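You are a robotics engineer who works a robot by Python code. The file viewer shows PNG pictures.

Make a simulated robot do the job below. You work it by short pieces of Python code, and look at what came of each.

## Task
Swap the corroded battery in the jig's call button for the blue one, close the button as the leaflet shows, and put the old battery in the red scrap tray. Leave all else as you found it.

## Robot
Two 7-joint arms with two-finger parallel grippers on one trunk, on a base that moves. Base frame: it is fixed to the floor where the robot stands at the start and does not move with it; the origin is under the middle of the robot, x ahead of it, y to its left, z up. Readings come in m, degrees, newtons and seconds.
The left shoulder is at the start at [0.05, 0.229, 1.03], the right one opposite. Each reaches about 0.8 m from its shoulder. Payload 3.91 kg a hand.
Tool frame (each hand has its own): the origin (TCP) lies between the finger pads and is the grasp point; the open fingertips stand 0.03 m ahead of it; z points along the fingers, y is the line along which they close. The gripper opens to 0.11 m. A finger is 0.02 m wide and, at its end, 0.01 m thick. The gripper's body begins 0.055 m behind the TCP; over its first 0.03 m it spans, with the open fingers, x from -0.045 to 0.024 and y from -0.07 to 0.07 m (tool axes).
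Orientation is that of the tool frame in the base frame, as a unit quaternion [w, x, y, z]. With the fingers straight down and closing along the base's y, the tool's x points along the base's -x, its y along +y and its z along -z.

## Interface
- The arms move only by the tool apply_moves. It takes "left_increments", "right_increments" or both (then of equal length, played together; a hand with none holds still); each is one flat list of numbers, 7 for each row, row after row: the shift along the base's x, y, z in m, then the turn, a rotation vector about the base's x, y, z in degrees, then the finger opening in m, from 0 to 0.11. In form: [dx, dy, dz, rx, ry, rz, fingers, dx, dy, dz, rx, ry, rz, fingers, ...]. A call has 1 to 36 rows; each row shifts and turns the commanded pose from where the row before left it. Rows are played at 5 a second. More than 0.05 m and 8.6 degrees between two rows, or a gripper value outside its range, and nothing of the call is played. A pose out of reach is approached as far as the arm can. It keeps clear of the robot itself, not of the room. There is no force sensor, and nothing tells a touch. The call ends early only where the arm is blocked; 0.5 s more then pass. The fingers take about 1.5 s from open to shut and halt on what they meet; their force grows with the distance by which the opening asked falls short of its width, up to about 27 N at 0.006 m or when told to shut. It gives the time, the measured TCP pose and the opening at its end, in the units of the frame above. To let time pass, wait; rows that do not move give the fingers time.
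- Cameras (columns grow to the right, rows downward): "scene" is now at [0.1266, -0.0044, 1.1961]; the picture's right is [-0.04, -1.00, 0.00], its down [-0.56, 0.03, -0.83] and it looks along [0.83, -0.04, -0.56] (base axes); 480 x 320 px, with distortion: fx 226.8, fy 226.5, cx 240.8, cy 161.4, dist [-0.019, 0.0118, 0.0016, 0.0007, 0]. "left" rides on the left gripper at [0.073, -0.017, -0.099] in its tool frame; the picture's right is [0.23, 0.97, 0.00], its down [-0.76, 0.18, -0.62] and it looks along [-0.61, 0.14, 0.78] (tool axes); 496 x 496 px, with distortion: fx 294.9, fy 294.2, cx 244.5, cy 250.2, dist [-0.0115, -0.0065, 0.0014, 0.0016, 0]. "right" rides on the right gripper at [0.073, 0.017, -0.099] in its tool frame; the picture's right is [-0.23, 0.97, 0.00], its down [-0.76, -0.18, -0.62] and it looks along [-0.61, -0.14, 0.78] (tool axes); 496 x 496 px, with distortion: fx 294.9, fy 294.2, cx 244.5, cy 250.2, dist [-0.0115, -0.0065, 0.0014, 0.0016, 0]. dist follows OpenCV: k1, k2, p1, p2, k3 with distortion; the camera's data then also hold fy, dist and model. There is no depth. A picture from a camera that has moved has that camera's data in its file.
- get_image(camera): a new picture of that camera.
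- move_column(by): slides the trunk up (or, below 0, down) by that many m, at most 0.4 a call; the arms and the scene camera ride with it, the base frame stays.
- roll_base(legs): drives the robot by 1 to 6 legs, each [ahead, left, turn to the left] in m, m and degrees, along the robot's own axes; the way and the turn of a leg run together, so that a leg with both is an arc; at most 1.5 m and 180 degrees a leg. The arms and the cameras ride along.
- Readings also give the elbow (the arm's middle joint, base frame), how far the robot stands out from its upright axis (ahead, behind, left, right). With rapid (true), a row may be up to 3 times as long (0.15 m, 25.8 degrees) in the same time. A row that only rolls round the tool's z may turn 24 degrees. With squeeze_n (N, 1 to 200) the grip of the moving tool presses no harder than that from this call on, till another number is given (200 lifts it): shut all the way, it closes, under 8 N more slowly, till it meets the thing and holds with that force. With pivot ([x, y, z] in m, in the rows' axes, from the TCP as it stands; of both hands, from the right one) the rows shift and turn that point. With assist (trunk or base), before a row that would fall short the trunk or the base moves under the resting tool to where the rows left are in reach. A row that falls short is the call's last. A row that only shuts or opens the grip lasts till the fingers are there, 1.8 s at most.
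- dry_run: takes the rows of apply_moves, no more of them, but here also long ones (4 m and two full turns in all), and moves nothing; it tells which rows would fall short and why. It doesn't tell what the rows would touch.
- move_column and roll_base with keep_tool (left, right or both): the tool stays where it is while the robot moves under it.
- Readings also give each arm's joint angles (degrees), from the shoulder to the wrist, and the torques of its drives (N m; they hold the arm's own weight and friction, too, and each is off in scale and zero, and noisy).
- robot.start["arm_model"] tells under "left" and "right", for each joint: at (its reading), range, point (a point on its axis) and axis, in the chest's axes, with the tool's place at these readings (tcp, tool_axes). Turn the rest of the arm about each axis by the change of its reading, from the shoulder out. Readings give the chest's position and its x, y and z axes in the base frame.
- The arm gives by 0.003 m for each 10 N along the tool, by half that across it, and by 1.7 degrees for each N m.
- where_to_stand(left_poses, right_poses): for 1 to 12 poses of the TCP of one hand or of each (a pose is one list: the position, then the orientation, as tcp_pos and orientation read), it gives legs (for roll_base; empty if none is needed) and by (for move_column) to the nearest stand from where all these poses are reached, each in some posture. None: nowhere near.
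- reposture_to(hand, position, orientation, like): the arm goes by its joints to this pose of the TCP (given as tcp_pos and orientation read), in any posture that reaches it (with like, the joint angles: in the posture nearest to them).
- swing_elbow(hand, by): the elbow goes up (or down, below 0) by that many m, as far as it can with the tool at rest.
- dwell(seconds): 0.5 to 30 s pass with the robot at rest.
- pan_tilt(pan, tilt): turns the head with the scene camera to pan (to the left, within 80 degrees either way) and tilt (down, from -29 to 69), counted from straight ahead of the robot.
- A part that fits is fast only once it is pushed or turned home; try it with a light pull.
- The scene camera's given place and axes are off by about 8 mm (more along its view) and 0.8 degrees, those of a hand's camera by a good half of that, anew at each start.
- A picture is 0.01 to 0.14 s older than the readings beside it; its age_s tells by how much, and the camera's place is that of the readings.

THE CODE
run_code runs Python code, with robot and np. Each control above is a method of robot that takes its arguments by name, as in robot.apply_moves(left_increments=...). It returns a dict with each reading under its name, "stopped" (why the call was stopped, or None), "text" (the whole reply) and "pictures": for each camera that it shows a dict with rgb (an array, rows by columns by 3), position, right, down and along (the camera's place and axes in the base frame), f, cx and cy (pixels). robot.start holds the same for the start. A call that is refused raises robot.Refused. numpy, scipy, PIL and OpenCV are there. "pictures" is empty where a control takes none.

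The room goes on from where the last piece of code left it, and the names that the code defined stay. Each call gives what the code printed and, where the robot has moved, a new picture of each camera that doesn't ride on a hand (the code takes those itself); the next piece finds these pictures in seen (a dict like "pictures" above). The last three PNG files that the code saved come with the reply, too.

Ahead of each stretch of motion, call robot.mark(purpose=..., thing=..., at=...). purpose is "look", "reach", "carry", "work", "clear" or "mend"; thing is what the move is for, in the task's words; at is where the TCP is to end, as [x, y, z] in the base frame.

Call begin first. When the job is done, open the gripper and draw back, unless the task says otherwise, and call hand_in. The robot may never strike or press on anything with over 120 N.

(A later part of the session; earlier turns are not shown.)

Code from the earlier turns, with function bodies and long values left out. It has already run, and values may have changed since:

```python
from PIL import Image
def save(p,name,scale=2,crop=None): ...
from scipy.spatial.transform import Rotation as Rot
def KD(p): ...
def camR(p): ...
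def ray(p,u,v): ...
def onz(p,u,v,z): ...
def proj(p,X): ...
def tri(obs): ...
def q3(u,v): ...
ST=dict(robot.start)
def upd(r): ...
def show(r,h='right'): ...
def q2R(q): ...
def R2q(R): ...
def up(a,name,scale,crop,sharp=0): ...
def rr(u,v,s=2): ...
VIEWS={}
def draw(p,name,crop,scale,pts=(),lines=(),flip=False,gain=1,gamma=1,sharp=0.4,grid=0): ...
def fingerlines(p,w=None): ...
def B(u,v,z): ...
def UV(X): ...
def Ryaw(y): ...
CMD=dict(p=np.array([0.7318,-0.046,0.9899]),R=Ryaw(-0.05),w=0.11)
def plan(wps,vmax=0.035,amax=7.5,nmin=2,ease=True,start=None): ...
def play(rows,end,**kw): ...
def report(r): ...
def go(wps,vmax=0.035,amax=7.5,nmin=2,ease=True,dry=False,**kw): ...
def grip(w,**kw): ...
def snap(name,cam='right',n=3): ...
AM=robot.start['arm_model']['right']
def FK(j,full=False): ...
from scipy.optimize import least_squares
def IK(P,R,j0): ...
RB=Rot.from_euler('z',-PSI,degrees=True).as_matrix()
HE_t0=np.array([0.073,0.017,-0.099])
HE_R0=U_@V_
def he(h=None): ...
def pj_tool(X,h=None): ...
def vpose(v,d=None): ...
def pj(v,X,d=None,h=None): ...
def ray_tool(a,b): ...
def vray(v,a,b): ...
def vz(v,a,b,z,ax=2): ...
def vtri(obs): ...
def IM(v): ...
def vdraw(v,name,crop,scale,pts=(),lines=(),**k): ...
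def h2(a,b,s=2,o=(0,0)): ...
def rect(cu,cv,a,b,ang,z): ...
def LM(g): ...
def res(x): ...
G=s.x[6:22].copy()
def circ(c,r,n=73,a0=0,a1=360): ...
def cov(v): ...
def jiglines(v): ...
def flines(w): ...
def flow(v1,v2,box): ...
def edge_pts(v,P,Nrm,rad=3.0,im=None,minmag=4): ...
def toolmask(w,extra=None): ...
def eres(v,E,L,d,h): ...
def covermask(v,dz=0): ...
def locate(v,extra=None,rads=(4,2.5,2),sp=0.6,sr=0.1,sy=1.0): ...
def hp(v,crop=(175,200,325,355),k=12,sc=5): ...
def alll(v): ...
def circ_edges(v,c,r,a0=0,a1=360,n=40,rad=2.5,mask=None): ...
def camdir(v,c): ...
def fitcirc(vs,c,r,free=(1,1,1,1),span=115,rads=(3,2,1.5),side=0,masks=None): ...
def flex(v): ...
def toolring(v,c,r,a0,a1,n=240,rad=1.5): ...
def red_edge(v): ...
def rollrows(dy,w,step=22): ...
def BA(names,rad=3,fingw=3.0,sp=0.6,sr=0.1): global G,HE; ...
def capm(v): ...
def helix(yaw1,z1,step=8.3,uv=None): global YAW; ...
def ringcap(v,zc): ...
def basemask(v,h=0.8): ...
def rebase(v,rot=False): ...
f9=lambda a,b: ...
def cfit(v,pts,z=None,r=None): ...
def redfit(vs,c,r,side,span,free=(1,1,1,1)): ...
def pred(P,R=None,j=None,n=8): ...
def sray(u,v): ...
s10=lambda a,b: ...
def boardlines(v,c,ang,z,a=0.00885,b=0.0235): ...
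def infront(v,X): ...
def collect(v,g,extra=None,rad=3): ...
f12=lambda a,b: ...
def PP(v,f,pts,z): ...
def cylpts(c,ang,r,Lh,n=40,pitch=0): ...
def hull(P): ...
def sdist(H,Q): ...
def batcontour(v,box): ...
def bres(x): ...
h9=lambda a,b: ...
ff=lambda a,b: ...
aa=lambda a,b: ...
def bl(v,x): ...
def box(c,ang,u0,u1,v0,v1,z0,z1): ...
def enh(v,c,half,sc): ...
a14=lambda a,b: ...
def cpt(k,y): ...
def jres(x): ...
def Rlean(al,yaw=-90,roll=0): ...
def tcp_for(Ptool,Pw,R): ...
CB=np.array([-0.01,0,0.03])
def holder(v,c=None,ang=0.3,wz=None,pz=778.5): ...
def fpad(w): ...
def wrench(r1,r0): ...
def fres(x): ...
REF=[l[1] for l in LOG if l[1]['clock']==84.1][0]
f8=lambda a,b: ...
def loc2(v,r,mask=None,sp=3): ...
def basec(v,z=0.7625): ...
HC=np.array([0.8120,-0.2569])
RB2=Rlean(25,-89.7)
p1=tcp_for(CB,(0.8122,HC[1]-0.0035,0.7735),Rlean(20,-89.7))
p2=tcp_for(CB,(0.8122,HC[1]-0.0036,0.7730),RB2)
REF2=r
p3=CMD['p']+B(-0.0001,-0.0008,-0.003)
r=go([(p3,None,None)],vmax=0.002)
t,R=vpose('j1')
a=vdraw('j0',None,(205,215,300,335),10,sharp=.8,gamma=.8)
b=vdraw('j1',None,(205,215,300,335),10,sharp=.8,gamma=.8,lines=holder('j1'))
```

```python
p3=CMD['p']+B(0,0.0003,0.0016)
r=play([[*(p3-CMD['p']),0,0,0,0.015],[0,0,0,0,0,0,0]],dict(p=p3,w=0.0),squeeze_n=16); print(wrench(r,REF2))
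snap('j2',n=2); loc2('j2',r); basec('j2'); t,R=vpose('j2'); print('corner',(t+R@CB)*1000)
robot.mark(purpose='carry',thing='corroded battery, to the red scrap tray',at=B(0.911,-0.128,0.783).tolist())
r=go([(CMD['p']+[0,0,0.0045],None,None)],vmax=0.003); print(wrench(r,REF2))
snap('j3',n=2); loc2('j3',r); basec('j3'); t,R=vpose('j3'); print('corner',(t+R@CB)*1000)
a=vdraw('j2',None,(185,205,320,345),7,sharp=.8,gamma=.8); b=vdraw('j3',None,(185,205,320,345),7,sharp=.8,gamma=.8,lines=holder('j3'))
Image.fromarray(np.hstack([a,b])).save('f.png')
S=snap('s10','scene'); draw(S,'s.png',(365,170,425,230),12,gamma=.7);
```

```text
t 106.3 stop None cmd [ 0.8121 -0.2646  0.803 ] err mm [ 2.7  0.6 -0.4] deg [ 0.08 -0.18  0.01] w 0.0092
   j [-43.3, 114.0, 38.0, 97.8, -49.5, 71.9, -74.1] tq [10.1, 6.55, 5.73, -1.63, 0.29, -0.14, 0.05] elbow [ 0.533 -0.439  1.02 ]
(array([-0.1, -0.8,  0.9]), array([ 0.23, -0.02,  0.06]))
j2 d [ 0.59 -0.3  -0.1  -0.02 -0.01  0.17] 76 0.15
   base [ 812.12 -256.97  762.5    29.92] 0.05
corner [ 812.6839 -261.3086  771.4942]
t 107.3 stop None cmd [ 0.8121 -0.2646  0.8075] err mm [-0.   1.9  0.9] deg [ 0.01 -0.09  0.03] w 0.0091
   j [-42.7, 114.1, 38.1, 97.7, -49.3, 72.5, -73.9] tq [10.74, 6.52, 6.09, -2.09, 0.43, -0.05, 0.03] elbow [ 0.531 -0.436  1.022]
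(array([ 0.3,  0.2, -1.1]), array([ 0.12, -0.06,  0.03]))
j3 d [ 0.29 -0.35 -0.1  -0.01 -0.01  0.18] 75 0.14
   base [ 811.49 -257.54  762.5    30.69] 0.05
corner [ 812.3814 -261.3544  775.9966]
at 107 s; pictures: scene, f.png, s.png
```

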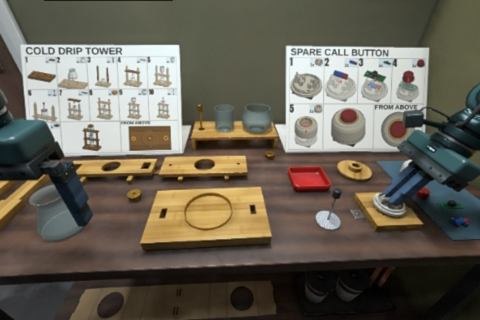

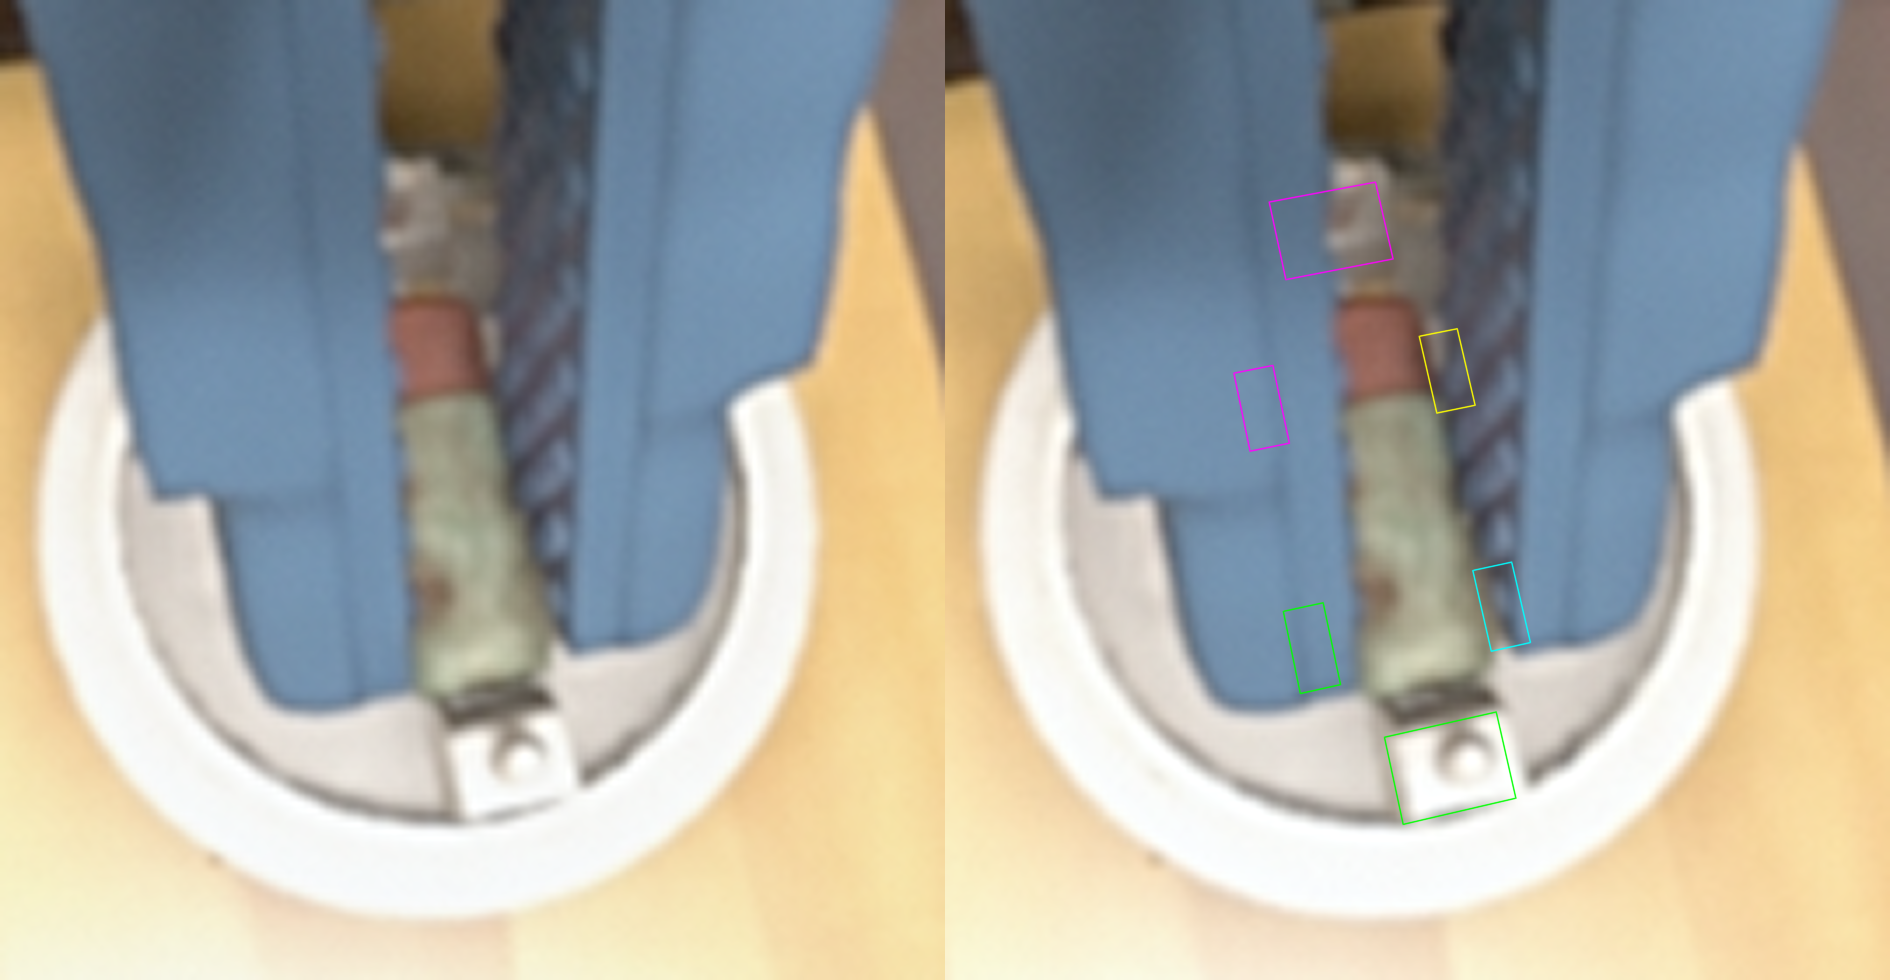

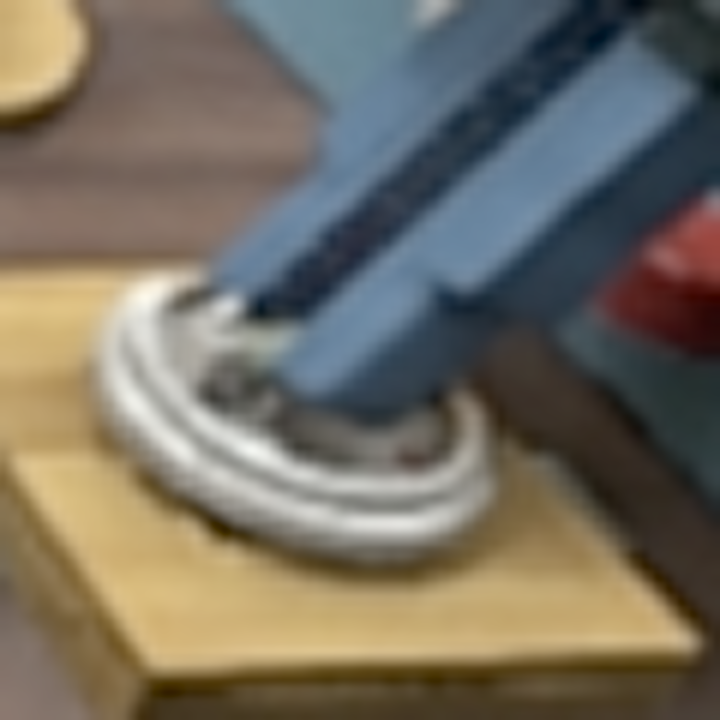

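```python
robot.mark(purpose='mend',thing='button base, back into the jig pocket',at=B(0.8126,-0.2642,0.803).tolist())
r=go([(CMD['p']+B(0.0006,0.0006,-0.0045),None,None)],vmax=0.003); print(wrench(r,REF2))
snap('j4',n=2); loc2('j4',r); basec('j4')
AL=robot.start['arm_model']['left']
def FKL(j,full=False):
    global AM
    keep=AM; AM=AL
    try: return FK(j,full)
    finally: AM=keep
loL,hiL=np.array(AL['range']).T
def IKL(P,R,j0):
    def f(j):
        a,b=FKL(j); return np.r_[(a-P)*1000,np.degrees(Rot.from_matrix(b@R.as_matrix().T).as_rotvec())*3,(j-j0)*0.003]
    s=least_squares(f,np.clip(j0,loL+3.1,hiL-3.1),bounds=(loL+3,hiL-3)); return s.x,np.linalg.norm(s.fun[:6])
def leftpose(lam,phi,back=0,zlow=0.7607,c=(0.8133,-0.2563)):
    l,f=np.radians([lam,phi]); a=np.array([-np.sin(f),np.cos(f),0]); k=np.array([0,0,1.])
    z=-a*np.sin(l)-k*np.cos(l); x=-a*np.cos(l)+k*np.sin(l); y=np.cross(z,x); M=np.c_[x,y,z]
    low=np.array([c[0],c[1],zlow])-0.002*a+back*a
    return B(*(low-M@[-0.01,0,0.03])),Rot.from_matrix(RB.T@M)
CL=dict(p=np.array(ST['left_tcp_pos']),R=q2R(ST['left_orientation']),w=0.11)
jl=np.array(ST['left_joint angles'])
pL,RL=leftpose(64,60); print(UV(pL),np.degrees((RL*CL['R'].inv()).as_rotvec()),np.degrees((RL*CL['R'].inv()).magnitude()))
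pre=pL+B(-0.866,0.5,0)*0.075+[0,0,0.035]
def trace(wps,j=None):
    rows,end=plan(wps,0.035,8.0,start=CL); p_,R_=CL['p'].copy(),CL['R']; j=jl.copy() if j is None else j; out=[]
    for row in rows:
        p_=p_+row[:3]; R_=Rot.from_rotvec(np.radians(row[3:6]))*R_; j,e=IKL(p_,R_,j); out.append((p_,R_,j,e))
    return rows,end,out
rows,end,out=trace([(pre,RL,0.08),(pL,None,None)])
for p_,R_,j,e in out[::3]+out[-1:]: print(UV(p_).round(3),UV(R_.apply([0,0,1])).round(2),j.round(0),round(e,1),UV(FKL(j,True)[2][3]).round(2))
print(robot.dry_run(left_increments=[float(x) for row in rows for x in row])['text'])
```

```text
t 108.1 stop None cmd [ 0.8127 -0.264   0.803 ] err mm [0.9 1.6 1.4] deg [-0.08 -0.16  0.02] w 0.0091
   j [-43.2, 114.1, 37.9, 97.8, -49.5, 71.8, -74.1] tq [10.01, 6.15, 5.91, -1.8, 0.38, -0.14, -0.01] elbow [ 0.532 -0.437  1.024]
(array([ 0. , -0.4,  0.5]), array([ 0.09, -0.  ,  0.01]))
j4 d [ 0.07 -0.81  0.53 -0.01 -0.01  0.18] 76 0.15
   base [ 812.06 -257.    762.5    30.01] 0.05
[ 0.7955 -0.246   0.7828] [-83.6981   7.0191 129.8313] 154.63124131457104
[0.707 0.295 0.888] [-0.01 -0.04 -1.  ] [ 103.   61.  -74.  125.  -67.  107. -107.] 0.0 [0.59 0.56 0.98]
[0.711 0.216 0.877] [-0.01 -0.26 -0.97] [101.  54. -75. 125. -66.  91. -81.] 0.0 [0.62 0.54 0.97]
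[0.714 0.137 0.866] [ 0.06 -0.45 -0.89] [ 98.  47. -77. 128. -74.  74. -53.] 0.0 [0.65 0.51 0.97]
[0.718 0.058 0.855] [ 0.19 -0.59 -0.78] [ 95.  37. -80. 130. -93.  62. -17.] 0.0 [0.68 0.47 0.96]
[ 0.722 -0.021  0.844] [ 0.37 -0.65 -0.66] [  89.   22.  -81.  129. -123.   65.   23.] 0.0 [0.72 0.39 0.93]
[ 0.725 -0.1    0.833] [ 0.56 -0.62 -0.55] [  82.    3.  -84.  120. -147.   77.   52.] 0.0 [0.73 0.29 0.89]
[ 0.729 -0.179  0.822] [ 0.73 -0.51 -0.46] [  79.  -16.  -89.  102. -161.   87.   76.] 0.0 [0.71 0.19 0.88]
[ 0.782 -0.238  0.79 ] [ 0.78 -0.45 -0.44] [  81.  -20.  -94.   85. -161.   71.   85.] 23.2 [0.71 0.17 0.89]
[ 0.795 -0.246  0.783] [ 0.78 -0.45 -0.44] [  80.  -20.  -94.   82. -161.   67.   84.] 27.1 [0.71 0.17 0.88]
left hand would fall short: row 21, 22, 23 (row 21: joint 2, 5 at its end (1 is at the shoulder); short by 0.011 m and 0.0 degrees; no clear posture reaches the last pose from here; it does with the base -0.071 m ahead and -0.071 to the left; it does with the tool turned by [-8.0, -8.0, -10.0] degrees about the base axes; with assist the robot looks for a place from which the rows are in reach)
at 108 s; pictures: scene
```

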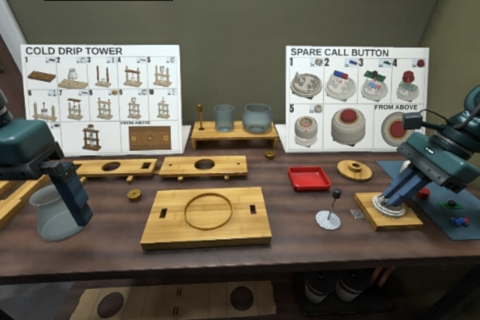

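```python
# correct the scene camera with known points
Sv=VIEWS['s7']; L=LM(G); s10=lambda a,b:h2(a,b,10,(360,155))
S2v=VIEWS['s2']
SP=[(Sv,L['jFL'],s10(178,714)),(Sv,L['jFR'],s10(634,690)),(Sv,L['mFL'],s10(918,852)),(Sv,L['mBL'],s10(160,60)),(S2v,np.array([0.7996,-0.1323,0.8168]),h2(1012,570,3))]
def scam(p,x):
    q=dict(p); Rr=Rot.from_rotvec(np.radians(x[3:])).as_matrix(); q['position']=p['position']+x[:3]/1000
    for k in('right','down','along'): q[k]=Rr@p[k]
    return q
s=least_squares(lambda x:np.r_[x[:3]/8,x[3:]/.8,np.concatenate([(proj(scam(p,x),B(*X))[0]-q)/.4 for p,X,q in SP])],np.zeros(6)); SX=s.x; print(SX,s.fun[6:].round(1))
def boxpts(x0,x1,y0,y1,z0,z1): return np.array([[x0,y0,z0],[x1,y0,z0],[x1,y1,z0],[x0,y1,z0],[x0,y0,z0],[x0,y0,z1],[x1,y0,z1],[x1,y0,z0],[x1,y0,z1],[x1,y1,z1],[x1,y1,z0],[x1,y1,z1],[x0,y1,z1],[x0,y1,z0],[x0,y1,z1],[x0,y0,z1]])/1000
def handboxes(w,sgn):
    w=w*500; I=np.eye(3); tc,Rc=HE_t0*[1,sgn,1],(HE_R0 if sgn>0 else np.diag([1,-1,1])@HE_R0@np.diag([-1,1,1]))
    return [((-45,24,-70,70,-85,-55),I,np.zeros(3)),((-45,26,-62,62,-118,-85),I,np.zeros(3)),((-36,36,-36,36,-230,-118),I,np.zeros(3)),
      ((-17,17,-17,17,-28,2),Rc,tc),((0,80,sgn*10-10,sgn*10+10,-132,-108),I,np.zeros(3)),
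      ((-12,12,w,w+11,10,33),I,np.zeros(3)),((-12,12,-w-11,-w,10,33),I,np.zeros(3)),((-12,12,w,w+19,-55,10),I,np.zeros(3)),((-12,12,-w-19,-w,-55,10),I,np.zeros(3))]
def sdraw(v,name,crop,sc,hands):
    p=scam(VIEWS[v],SX); lines=[]
    for P,R,w,sgn in hands:
        for b,Rb,tb in handboxes(w,sgn)[:5]: lines.append(proj(p,P+R.apply(boxpts(*b)@Rb.T+tb)))
    return draw(VIEWS[v],name,crop,sc,lines=lines,gamma=.6)
snap('s11','scene')
a=sdraw('s2',None,(350,30,480,215),7,[(VIEWS['s2']['cmd']['p'],VIEWS['s2']['cmd']['R'],.1,1)]); b=sdraw('s11',None,(350,45,480,230),7,[(CMD['p'],CMD['R'],.009,1)])
Image.fromarray(np.hstack([a,b])).save('f.png')
```

```text
[-1.7993 -4.4757 -8.4176 -1.0345  0.6252  0.0017] [-0.8 -1.1 -0.2  1.   0.7 -0.8 -0.1  0.2  0.4  0.9]
at 108 s; pictures: f.png
```

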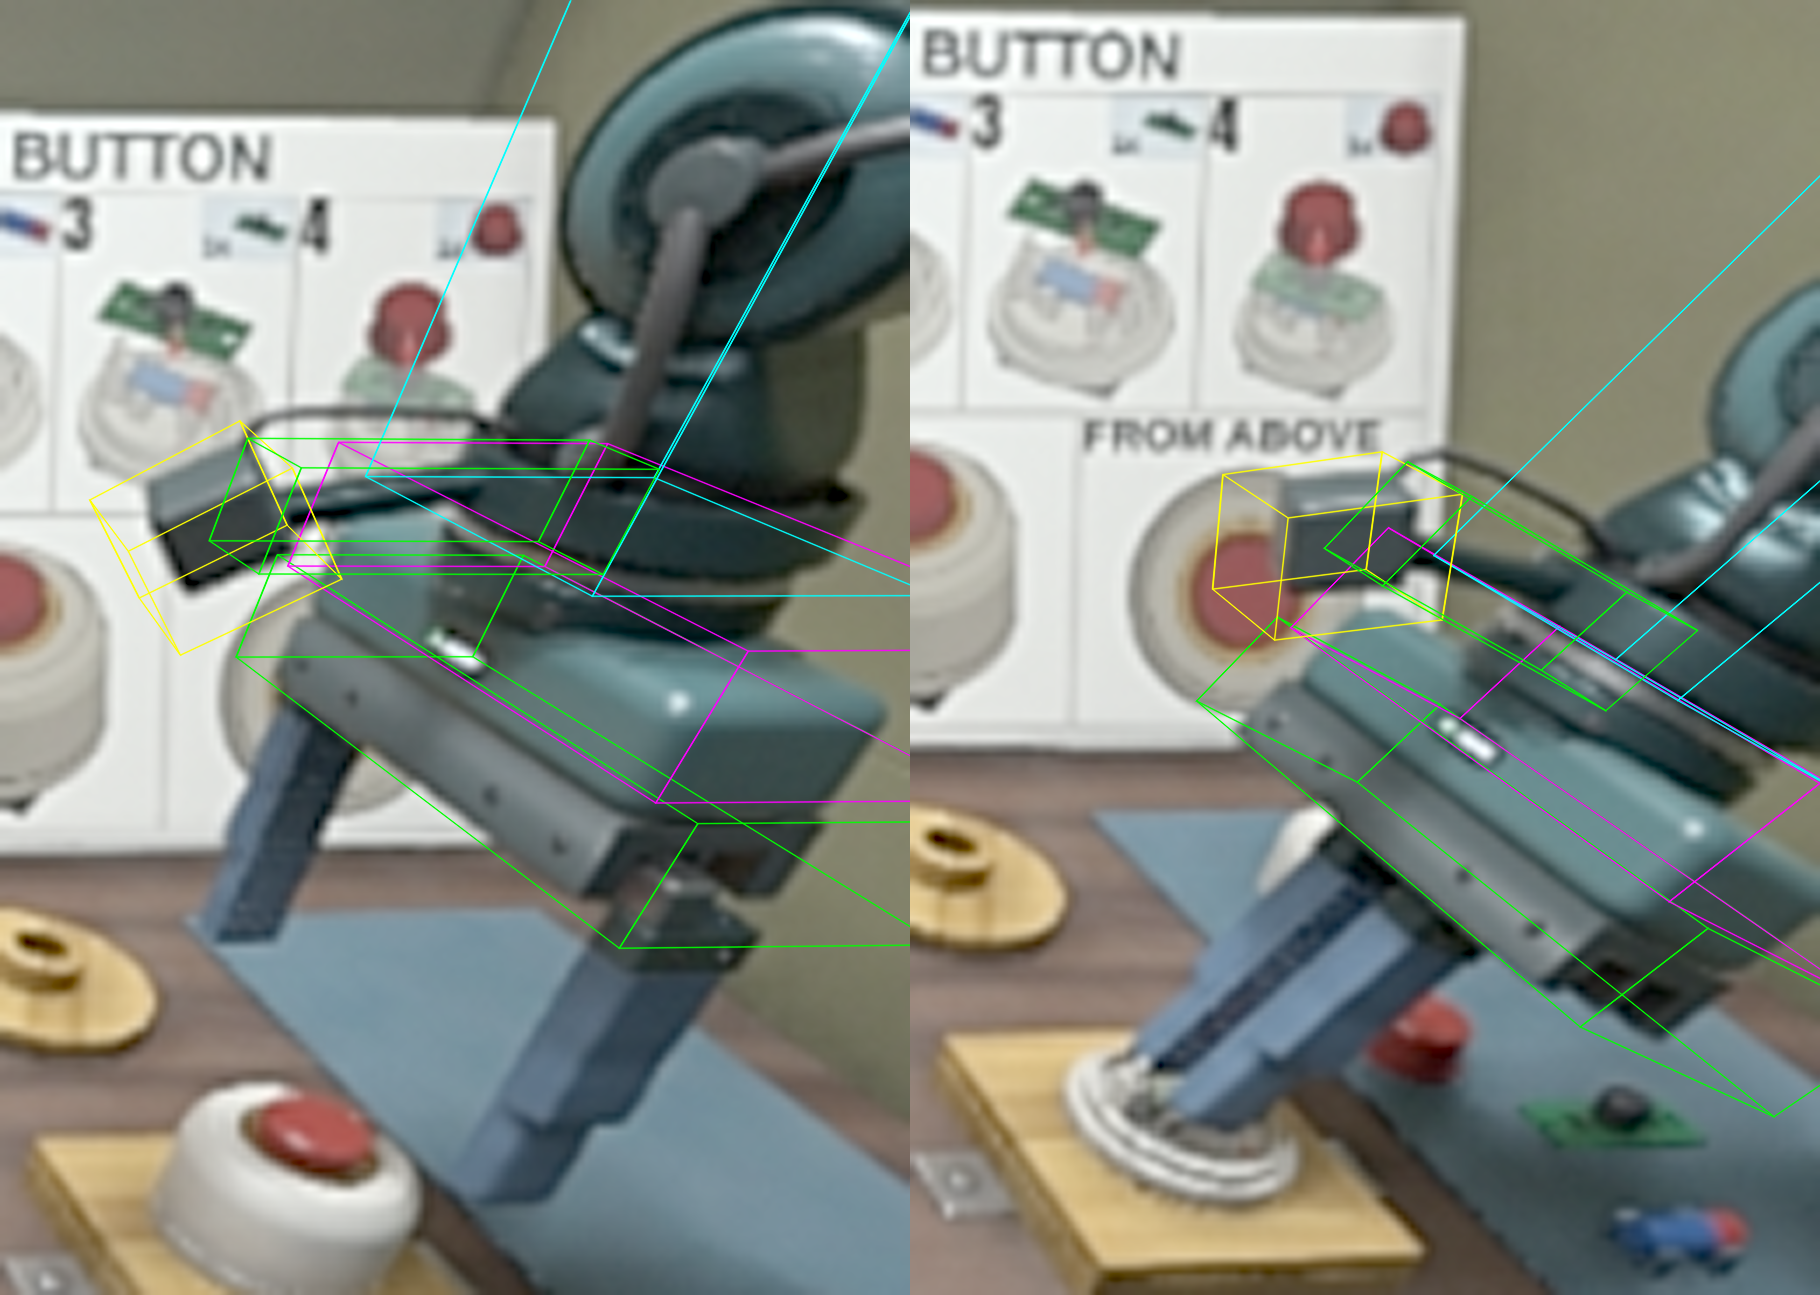

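```python
from scipy.spatial import cKDTree
def handboxes(w,sgn):
    w=w*500; I=np.eye(3); tc,Rc=HE_t0*[1,sgn,1],(HE_R0 if sgn>0 else np.diag([1,-1,1])@HE_R0@np.diag([-1,1,1]))
    return [((-45,24,-64,64,-85,-55),I,np.zeros(3)),((-45,26,-62,62,-100,-85),I,np.zeros(3)),((-36,36,-36,36,-230,-100),I,np.zeros(3)),
      ((-14,14,-14,14,-24,2),Rc,tc),((0,80,sgn*10-10,sgn*10+10,-132,-100),I,np.zeros(3)),
      ((-12,12,w,w+11,10,33),I,np.zeros(3)),((-12,12,-w-11,-w,10,33),I,np.zeros(3)),((-12,12,w,w+19,-55,10),I,np.zeros(3)),((-12,12,-w-19,-w,-55,10),I,np.zeros(3))]
def cloud(P,R,w,sgn):
    out=[];ids=[]
    for i,(b,Rb,tb) in enumerate(handboxes(w,sgn)):
        g=np.stack(np.meshgrid(*[np.linspace(b[2*k],b[2*k+1],max(2,int((b[2*k+1]-b[2*k])/5)+1)) for k in range(3)],indexing='ij'),-1)
        m=np.ones(g.shape[:3],bool); m[1:-1,1:-1,1:-1]=False; q=g[m]/1000@Rb.T+tb; out.append(q); ids+=[i]*len(q)
    return UV(P+R.apply(np.concatenate(out))),np.array(ids)
RC,_=cloud(CMD['p'],CMD['R'],0.009,1); RT=cKDTree(np.r_[RC,RC+[0,0,.015],RC+[0,0,.03]])
STR=np.array([[0.7996,-0.1323,z] for z in np.arange(0.742,0.812,0.003)]); STT=cKDTree(STR)
def clear(P,R,w):
    C,ids=cloud(P,R,w,-1); d1=RT.query(C)[0]; d2=STT.query(C)[0]-0.009
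    return 'R %.0f(%d) Rbody %.0f strainer %.0f(%d) zmin %.0f'%(d1.min()*1000,ids[d1.argmin()],d1[ids<5].min()*1000,d2.min()*1000,ids[d2.argmin()],C[ids<5,2].min()*1000)
def leftpose2(lam,phi,off=0.005,zlow=0.7607,c=(0.8132,-0.2563)):
    l,f=np.radians([lam,phi]); a=np.array([-np.sin(f),np.cos(f),0]); k=np.array([0,0,1.])
    z=-a*np.sin(l)-k*np.cos(l); x=a*np.cos(l)-k*np.sin(l); y=np.cross(z,x); M=np.c_[x,y,z]
    low=np.array([c[0],c[1],zlow])+off*a
    return B(*(low-M@[0.01,0,0.03])),Rot.from_matrix(RB.T@M)
for lam in(40,45,50):
    for phi in(15,22,30):
        P,R=leftpose2(lam,phi); j,e=IKL(P,R,np.array([90,0,-80,80,-80,60,-150.])); print(lam,phi,clear(P,R,0.076),j.round(0),round(e,1))
```

```text
40 15 R 10(0) Rbody 10 strainer 16(4) zmin 803 [  94.  -20.  -95.   62.  -91.   46. -169.] 3.9
40 22 R 3(0) Rbody 3 strainer 26(2) zmin 803 [  90.  -20.  -90.   64. -103.   51. -159.] 2.8
40 30 R 1(0) Rbody 1 strainer 27(1) zmin 803 [  90.  -20.  -90.   68. -111.   54. -146.] 7.3
45 15 R 13(6) Rbody 19 strainer 13(4) zmin 791 [  89.  -17.  -91.   66.  -98.   44. -168.] 0.0
45 22 R 11(6) Rbody 11 strainer 15(2) zmin 791 [  91.  -18.  -93.   68. -106.   45. -154.] 0.0
45 30 R 4(0) Rbody 4 strainer 17(1) zmin 791 [  92.  -19.  -94.   70. -114.   48. -139.] 0.0
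50 15 R 14(6) Rbody 28 strainer 5(2) zmin 779 [  88.  -14.  -92.   70. -104.   39. -165.] 0.0
50 22 R 12(6) Rbody 20 strainer 5(2) zmin 779 [  88.  -15.  -92.   73. -114.   42. -149.] 0.0
50 30 R 11(6) Rbody 12 strainer 7(1) zmin 779 [  88.  -17.  -92.   75. -124.   47. -135.] 0.0
at 108 s; pictures: none, as the robot has not moved
```

```python
pL,RL=leftpose2(45,20); zL=RL.apply([0,0,1])
pre1=pL-0.022*zL+[0,0,0.012]; pre2=pL-0.075*zL+[0,0,0.035]+B(-0.015,0,0)
print(UV(pL),UV(pre1),UV(pre2))
mid=B(0.745,0.0,0.885); Rm=Rot.from_rotvec(0.75*(RL*CL['R'].inv()).as_rotvec())*CL['R']
WL=[(mid,Rm,0.09),(pre2,RL,0.078),(pre1,None,None)]
rows,end,out=trace(WL+[(pL,None,None)])
for (p_,R_,j,e),row in zip(out,rows): print(UV(p_).round(3),j.round(0),round(e,1),UV(FKL(j,True)[2][3]).round(2),clear(p_,R_,row[6]))
print(robot.dry_run(left_increments=[float(x) for row in rows for x in row])['text'])
```

```text
[ 0.8067 -0.2383  0.789 ] [ 0.8013 -0.2237  0.8165] [ 0.7735 -0.1885  0.877 ]
[0.709 0.291 0.89 ] [ 103.   60.  -73.  126.  -68.  107. -112.] 0.0 [0.59 0.56 0.98] R 449(8) Rbody 450 strainer 357(8) zmin 943
[0.713 0.258 0.889] [ 103.   55.  -72.  127.  -70.  103. -113.] 0.0 [0.61 0.54 0.98] R 417(0) Rbody 417 strainer 326(8) zmin 938
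[0.717 0.224 0.888] [ 102.   51.  -72.  127.  -73.   99. -113.] 0.0 [0.63 0.53 0.98] R 386(0) Rbody 386 strainer 296(6) zmin 934
[0.721 0.191 0.888] [ 102.   46.  -72.  127.  -76.   95. -115.] 0.0 [0.65 0.51 0.98] R 355(0) Rbody 355 strainer 265(6) zmin 930
[0.725 0.157 0.887] [ 101.   41.  -72.  127.  -79.   92. -116.] 0.0 [0.67 0.49 0.99] R 327(0) Rbody 327 strainer 235(6) zmin 926
[0.73  0.124 0.887] [ 100.   36.  -72.  126.  -83.   88. -118.] 0.0 [0.68 0.47 0.98] R 300(0) Rbody 300 strainer 206(6) zmin 922
[0.734 0.09  0.886] [  99.   32.  -73.  124.  -87.   85. -121.] 0.0 [0.7  0.44 0.98] R 274(0) Rbody 274 strainer 179(6) zmin 919
[0.738 0.056 0.886] [  98.   27.  -74.  122.  -91.   81. -124.] 0.0 [0.71 0.42 0.98] R 247(6) Rbody 251 strainer 154(6) zmin 915
[0.742 0.023 0.885] [  98.   23.  -75.  119.  -95.   78. -128.] 0.0 [0.72 0.4  0.98] R 219(6) Rbody 229 strainer 131(6) zmin 913
[ 0.747 -0.01   0.885] [  97.   18.  -76.  116.  -99.   74. -132.] 0.0 [0.72 0.38 0.97] R 193(6) Rbody 207 strainer 108(6) zmin 909
[ 0.752 -0.044  0.883] [  96.   13.  -77.  111. -101.   72. -134.] 0.0 [0.73 0.35 0.97] R 166(6) Rbody 181 strainer 89(6) zmin 903
[ 0.757 -0.077  0.882] [  96.    8.  -78.  106. -103.   69. -137.] 0.0 [0.73 0.32 0.97] R 138(6) Rbody 154 strainer 62(5) zmin 897
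[ 0.762 -0.111  0.88 ] [  95.    4.  -78.  101. -105.   66. -141.] 0.0 [0.74 0.3  0.97] R 106(6) Rbody 125 strainer 36(5) zmin 892
[ 0.767 -0.144  0.879] [  95.   -1.  -79.   95. -106.   63. -145.] 0.0 [0.73 0.27 0.96] R 74(6) Rbody 94 strainer 27(5) zmin 886
[ 0.772 -0.177  0.877] [  94.   -6.  -80.   88. -106.   60. -150.] 0.0 [0.73 0.24 0.96] R 43(6) Rbody 62 strainer 48(5) zmin 881
[ 0.782 -0.199  0.859] [  92.  -10.  -81.   82. -107.   57. -153.] 0.0 [0.73 0.22 0.95] R 28(6) Rbody 41 strainer 53(7) zmin 861
[ 0.794 -0.215  0.832] [  90.  -13.  -84.   77. -108.   54. -156.] 0.0 [0.72 0.21 0.93] R 17(5) Rbody 29 strainer 38(0) zmin 834
[ 0.804 -0.231  0.804] [  87.  -16.  -86.   71. -109.   51. -159.] 0.0 [0.72 0.19 0.92] R 12(6) Rbody 22 strainer 28(0) zmin 806
[ 0.807 -0.238  0.789] [  85.  -18.  -87.   68. -110.   50. -160.] 0.0 [0.72 0.18 0.91] R 13(6) Rbody 14 strainer 15(2) zmin 791
every row is in reach
at 108 s; pictures: scene
```

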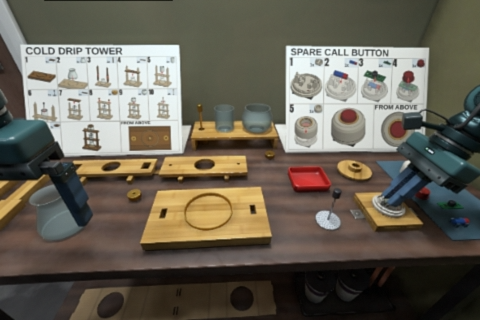

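```python
def goL(wps,vmax=0.035,amax=7.5,**kw):
    rows,end=plan(wps,vmax,amax,start=CL); return playL(rows,end,**kw)
def playL(rows,end,**kw):
    r=upd(robot.apply_moves(left_increments=[float(x) for row in rows for x in row],**kw)); CL.update(end)
    print('LEFT stop',r['stopped'],'cmd',UV(CL['p']),'err',(UV(np.array(r['left_tcp_pos'])-CL['p'])*1000).round(1),UV(np.degrees((q2R(r['left_orientation'])*CL['R'].inv()).as_rotvec())).round(2),'w',r['left_grip_width'],r['left_joint angles'],r['left_joint torques'],r['chest position']); report(r); return r
robot.mark(purpose='reach',thing='button base, to hold it down with the left hand',at=pL.tolist())
r=goL(WL)
snap('k0',n=2); loc2('k0',r); basec('k0')
def lfinger(v,P,R,w):
    return [pj(v,UV(P+R.apply(np.array([[.01,s*w/2,.0],[.01,s*w/2,.03],[-.01,s*w/2,.03],[-.01,s*w/2,.0],[-.01,s*w/2,.03],[-.01,s*(w/2+.01),.03],[-.01,s*(w/2+.01),.01]])))) for s in(1,-1)]
vdraw('k0','g.png',(60,170,440,496),3.5,gamma=.8,lines=lfinger('k0',CL['p'],CL['R'],CL['w']));
Lk=snap('lk0','left',1); save(Lk['rgb'][::-1,::-1],'l.png',2)
S=snap('s12','scene',1); draw(S,'s.png',(260,90,460,260),6,gamma=.7);
```

```text
LEFT stop None cmd [ 0.8013 -0.2237  0.8165] err [1.5 1.5 0.7] [-0.13  0.02 -0.13] w 0.0778 [88.2, -14.4, -84.5, 72.9, -108.5, 52.4, -158.6] [12.47, -0.54, 6.31, 0.55, -0.19, -0.63, -0.11] [0.3585, 0.1343, 0.9333]
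t 112.1 stop None cmd [ 0.8127 -0.264   0.803 ] err mm [0.8 1.6 1.6] deg [-0.08 -0.16  0.02] w 0.0091
   j [-43.3, 114.1, 37.9, 97.8, -49.5, 71.8, -74.1] tq [10.04, 5.78, 6.09, -2.0, 0.42, -0.08, 0.01] elbow [ 0.532 -0.437  1.024]
k0 d [-0.03 -0.9  -0.22 -0.04 -0.01  0.23] 74 0.16
   base [ 812.07 -257.2   762.5    29.98] 0.1
at 112 s; pictures: scene, g.png, l.png, s.png
```

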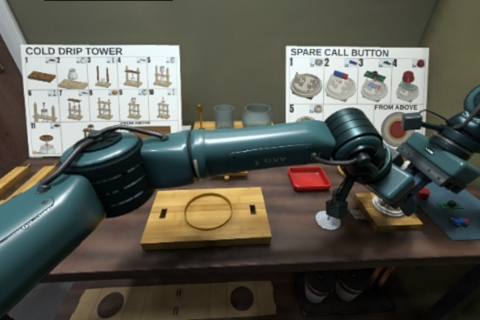

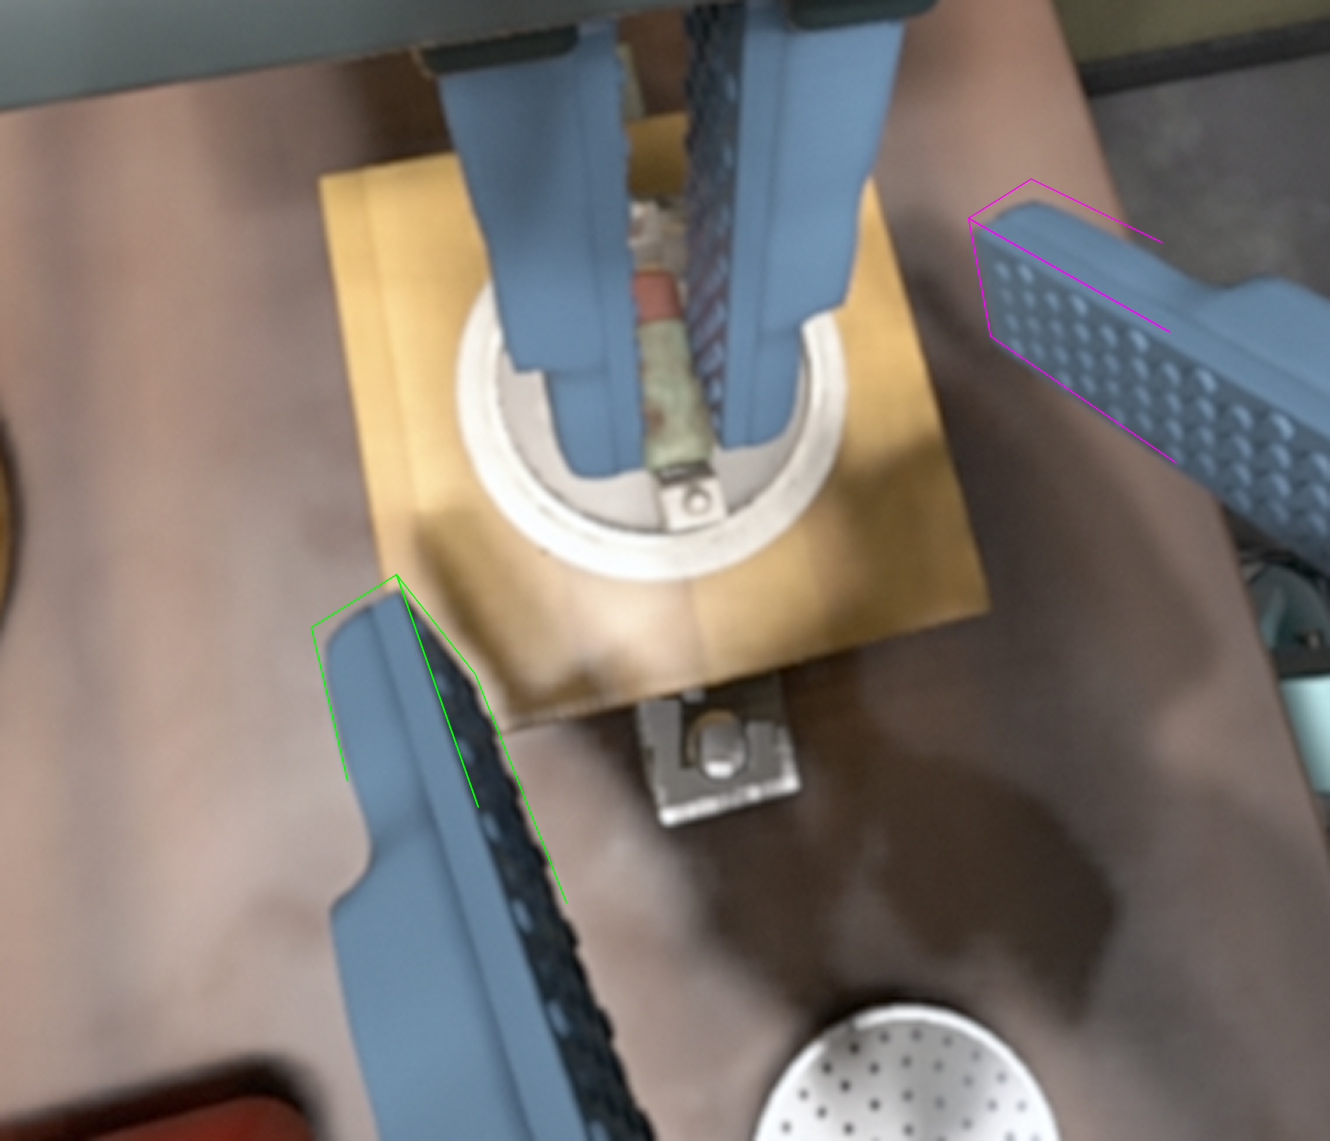

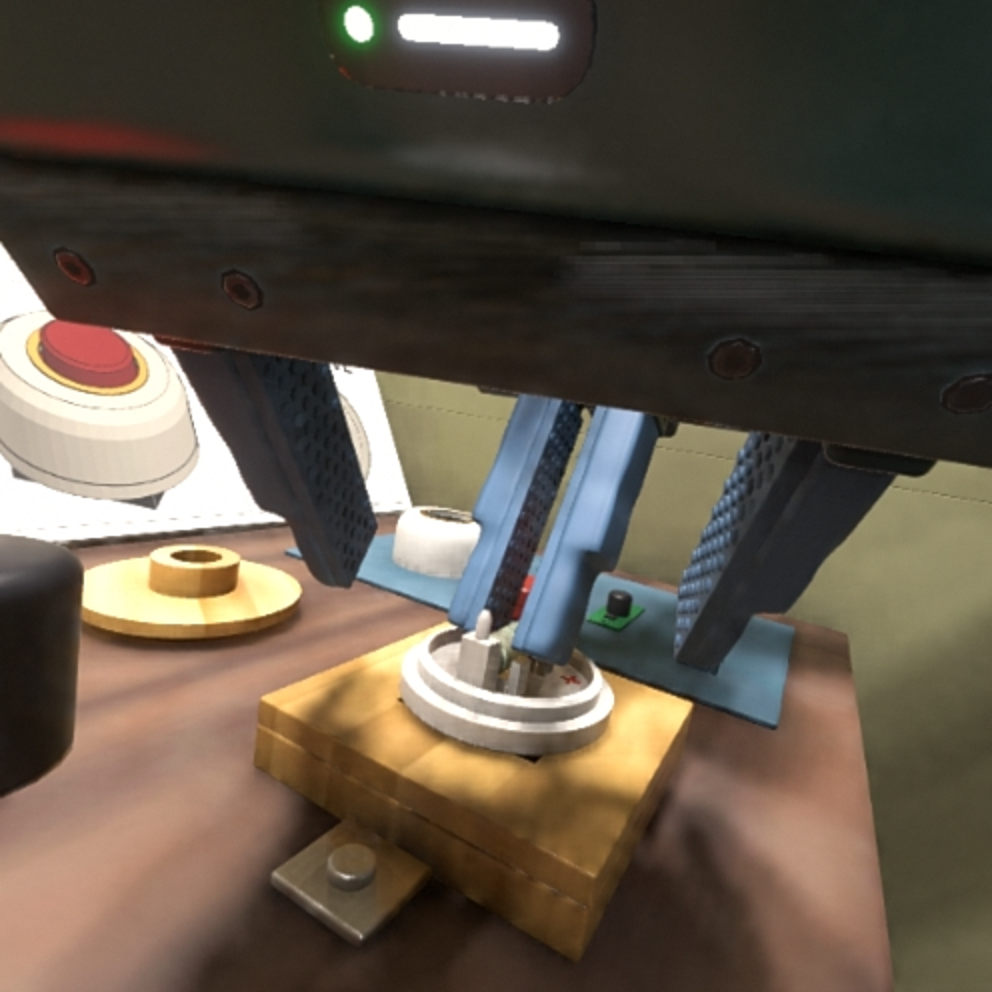

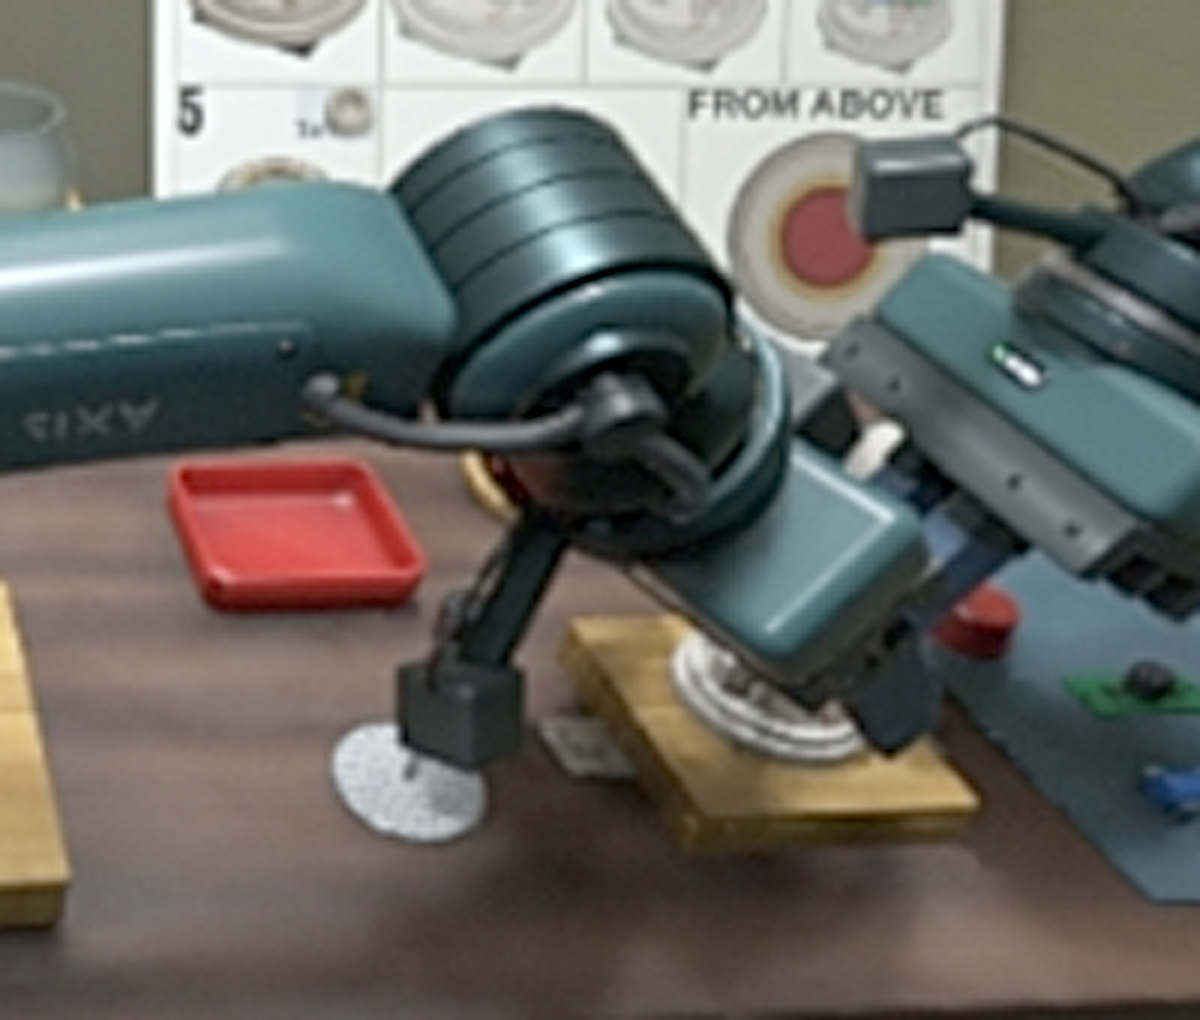

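```python
import inspect
from PIL import Image
for cam in ['left','right','scene']:
    p=robot.get_image(camera=cam)['pictures'][cam]
    im=Image.fromarray(p['rgb']); 
    if cam!='scene': im=im.rotate(180) if cam=='right' else im
    im.resize((im.width*2,im.height*2),Image.LANCZOS).save(f'now_{cam}.png')
print(UV(pL),UV(pre1),UV(CL['p']), RL.as_matrix(), [UV(RL.as_matrix()[:,i]) for i in range(3)])
```

```text
[ 0.8067 -0.2383  0.789 ] [ 0.8013 -0.2237  0.8165] [ 0.8013 -0.2237  0.8165] [[-0.3557  0.8643  0.3557]
 [ 0.6111  0.503  -0.6111]
 [-0.7071  0.     -0.7071]] [array([-0.2418,  0.6645, -0.7071]), array([0.9397, 0.342 , 0.    ]), array([ 0.2418, -0.6645, -0.7071])]
at 112 s; pictures: now_left.png, now_right.png, now_scene.png
```

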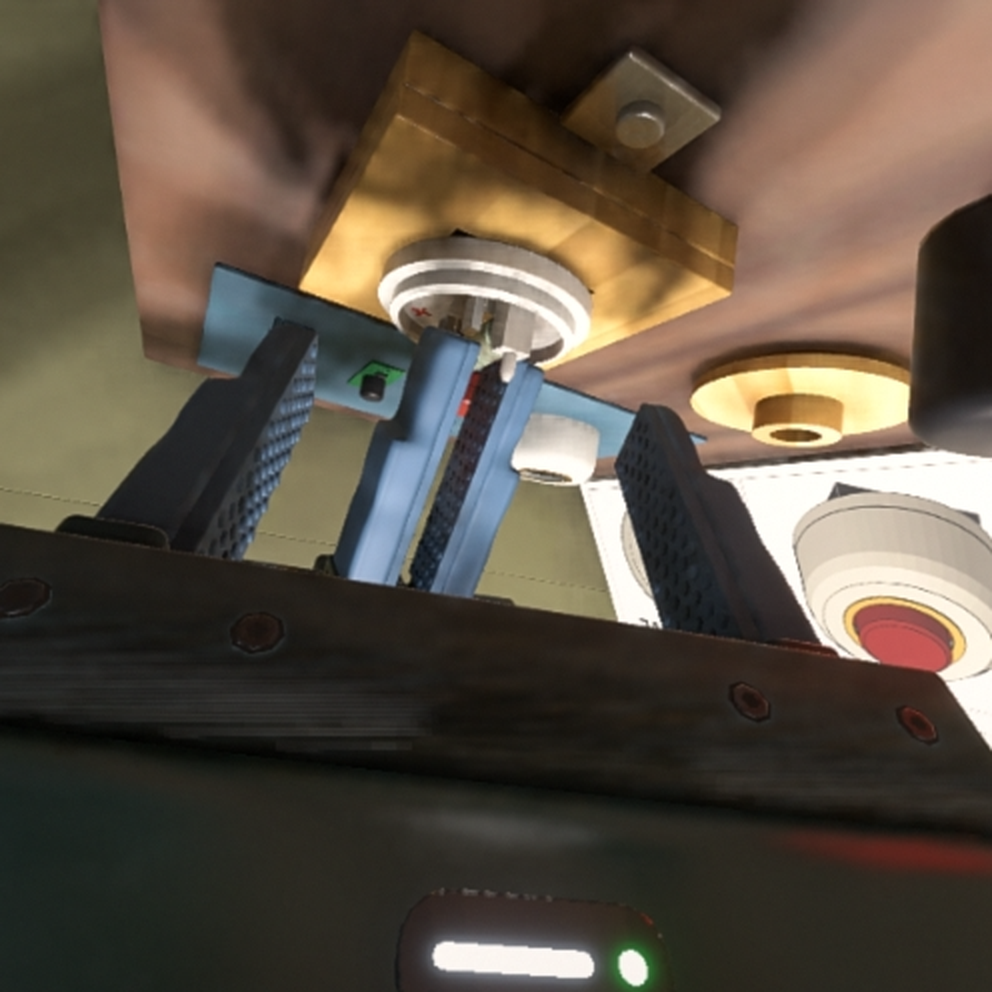

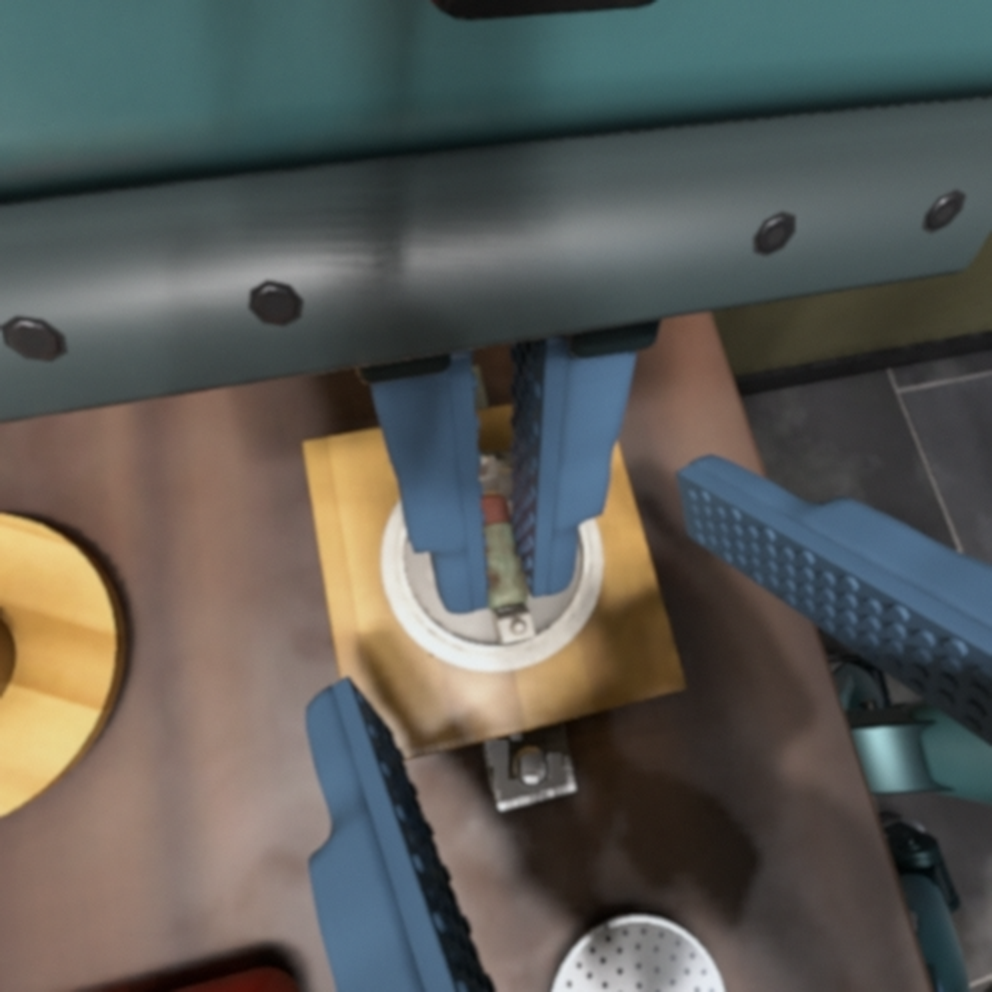

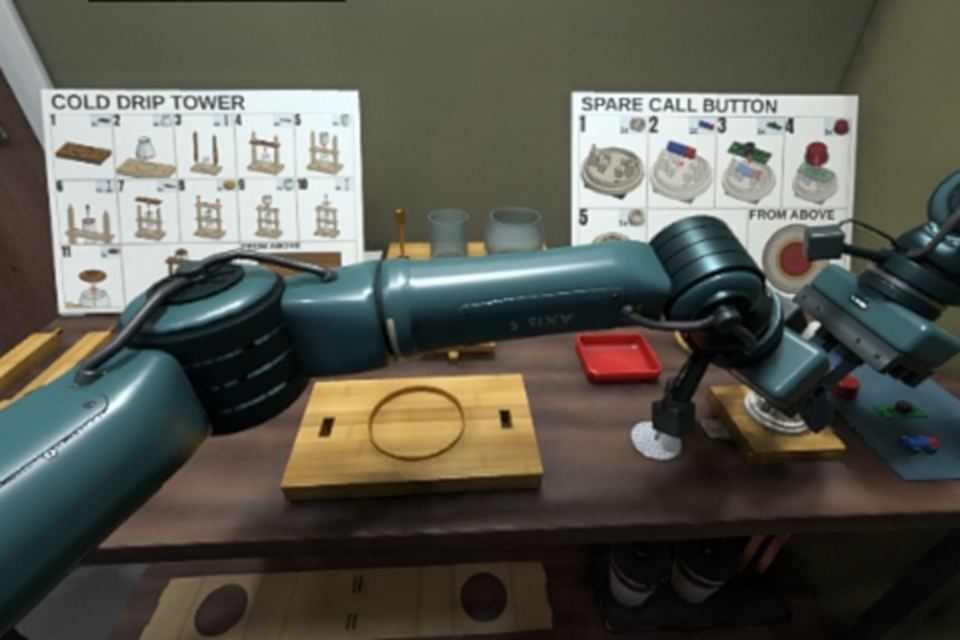

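```python
ah=RB.T@np.array([0.342,-0.94,0])
pL2=pL+RB.T@np.array([0,-0.0015,0])+0.002*ah
print(UV(pL2), clear(pL2-RB.T@np.array([0,-0.0015,0]),RL,0.078), clear(pL2,RL,0.058))
pa=pL2+np.array([0,0,0.003])
robot.mark(purpose='reach',thing="call button's base (hold it steady)",at=[float(x) for x in pL2])
r=goL([(pa,RL,0.078)],vmax=0.008)
snap('h1'); 
pl=robot.get_image(camera='left')['pictures']['left']
Image.fromarray(pl['rgb']).resize((992,992),Image.LANCZOS).save('l.png')
Image.fromarray(np.clip(VIEWS['h1']['rgb'],0,255).astype(np.uint8)).rotate(180).resize((992,992),Image.LANCZOS).save('r.png')
print(wrench(r,REF2))
```

```text
[ 0.8073 -0.2417  0.789 ] R 12(0) Rbody 12 strainer 16(2) zmin 791 R 4(6) Rbody 10 strainer 16(2) zmin 791
LEFT stop None cmd [ 0.8073 -0.2417  0.792 ] err [-0.   0.7  0. ] [ 0.12  0.09 -0.23] w 0.0778 [85.9, -18.3, -86.4, 66.6, -109.0, 49.7, -160.8] [12.94, -0.87, 5.71, 0.72, -0.11, -0.68, -0.09] [0.3585, 0.1343, 0.9333]
t 113.5 stop None cmd [ 0.8127 -0.264   0.803 ] err mm [0.8 1.5 1.5] deg [-0.08 -0.16  0.02] w 0.0091
   j [-43.3, 114.1, 37.9, 97.8, -49.5, 71.8, -74.1] tq [10.17, 6.17, 6.12, -2.07, 0.41, -0.12, 0.0] elbow [ 0.532 -0.437  1.024]
(array([-0. ,  0.1, -0.3]), array([ 0.06, -0.03,  0.01]))
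at 113 s; pictures: scene, l.png, r.png
```

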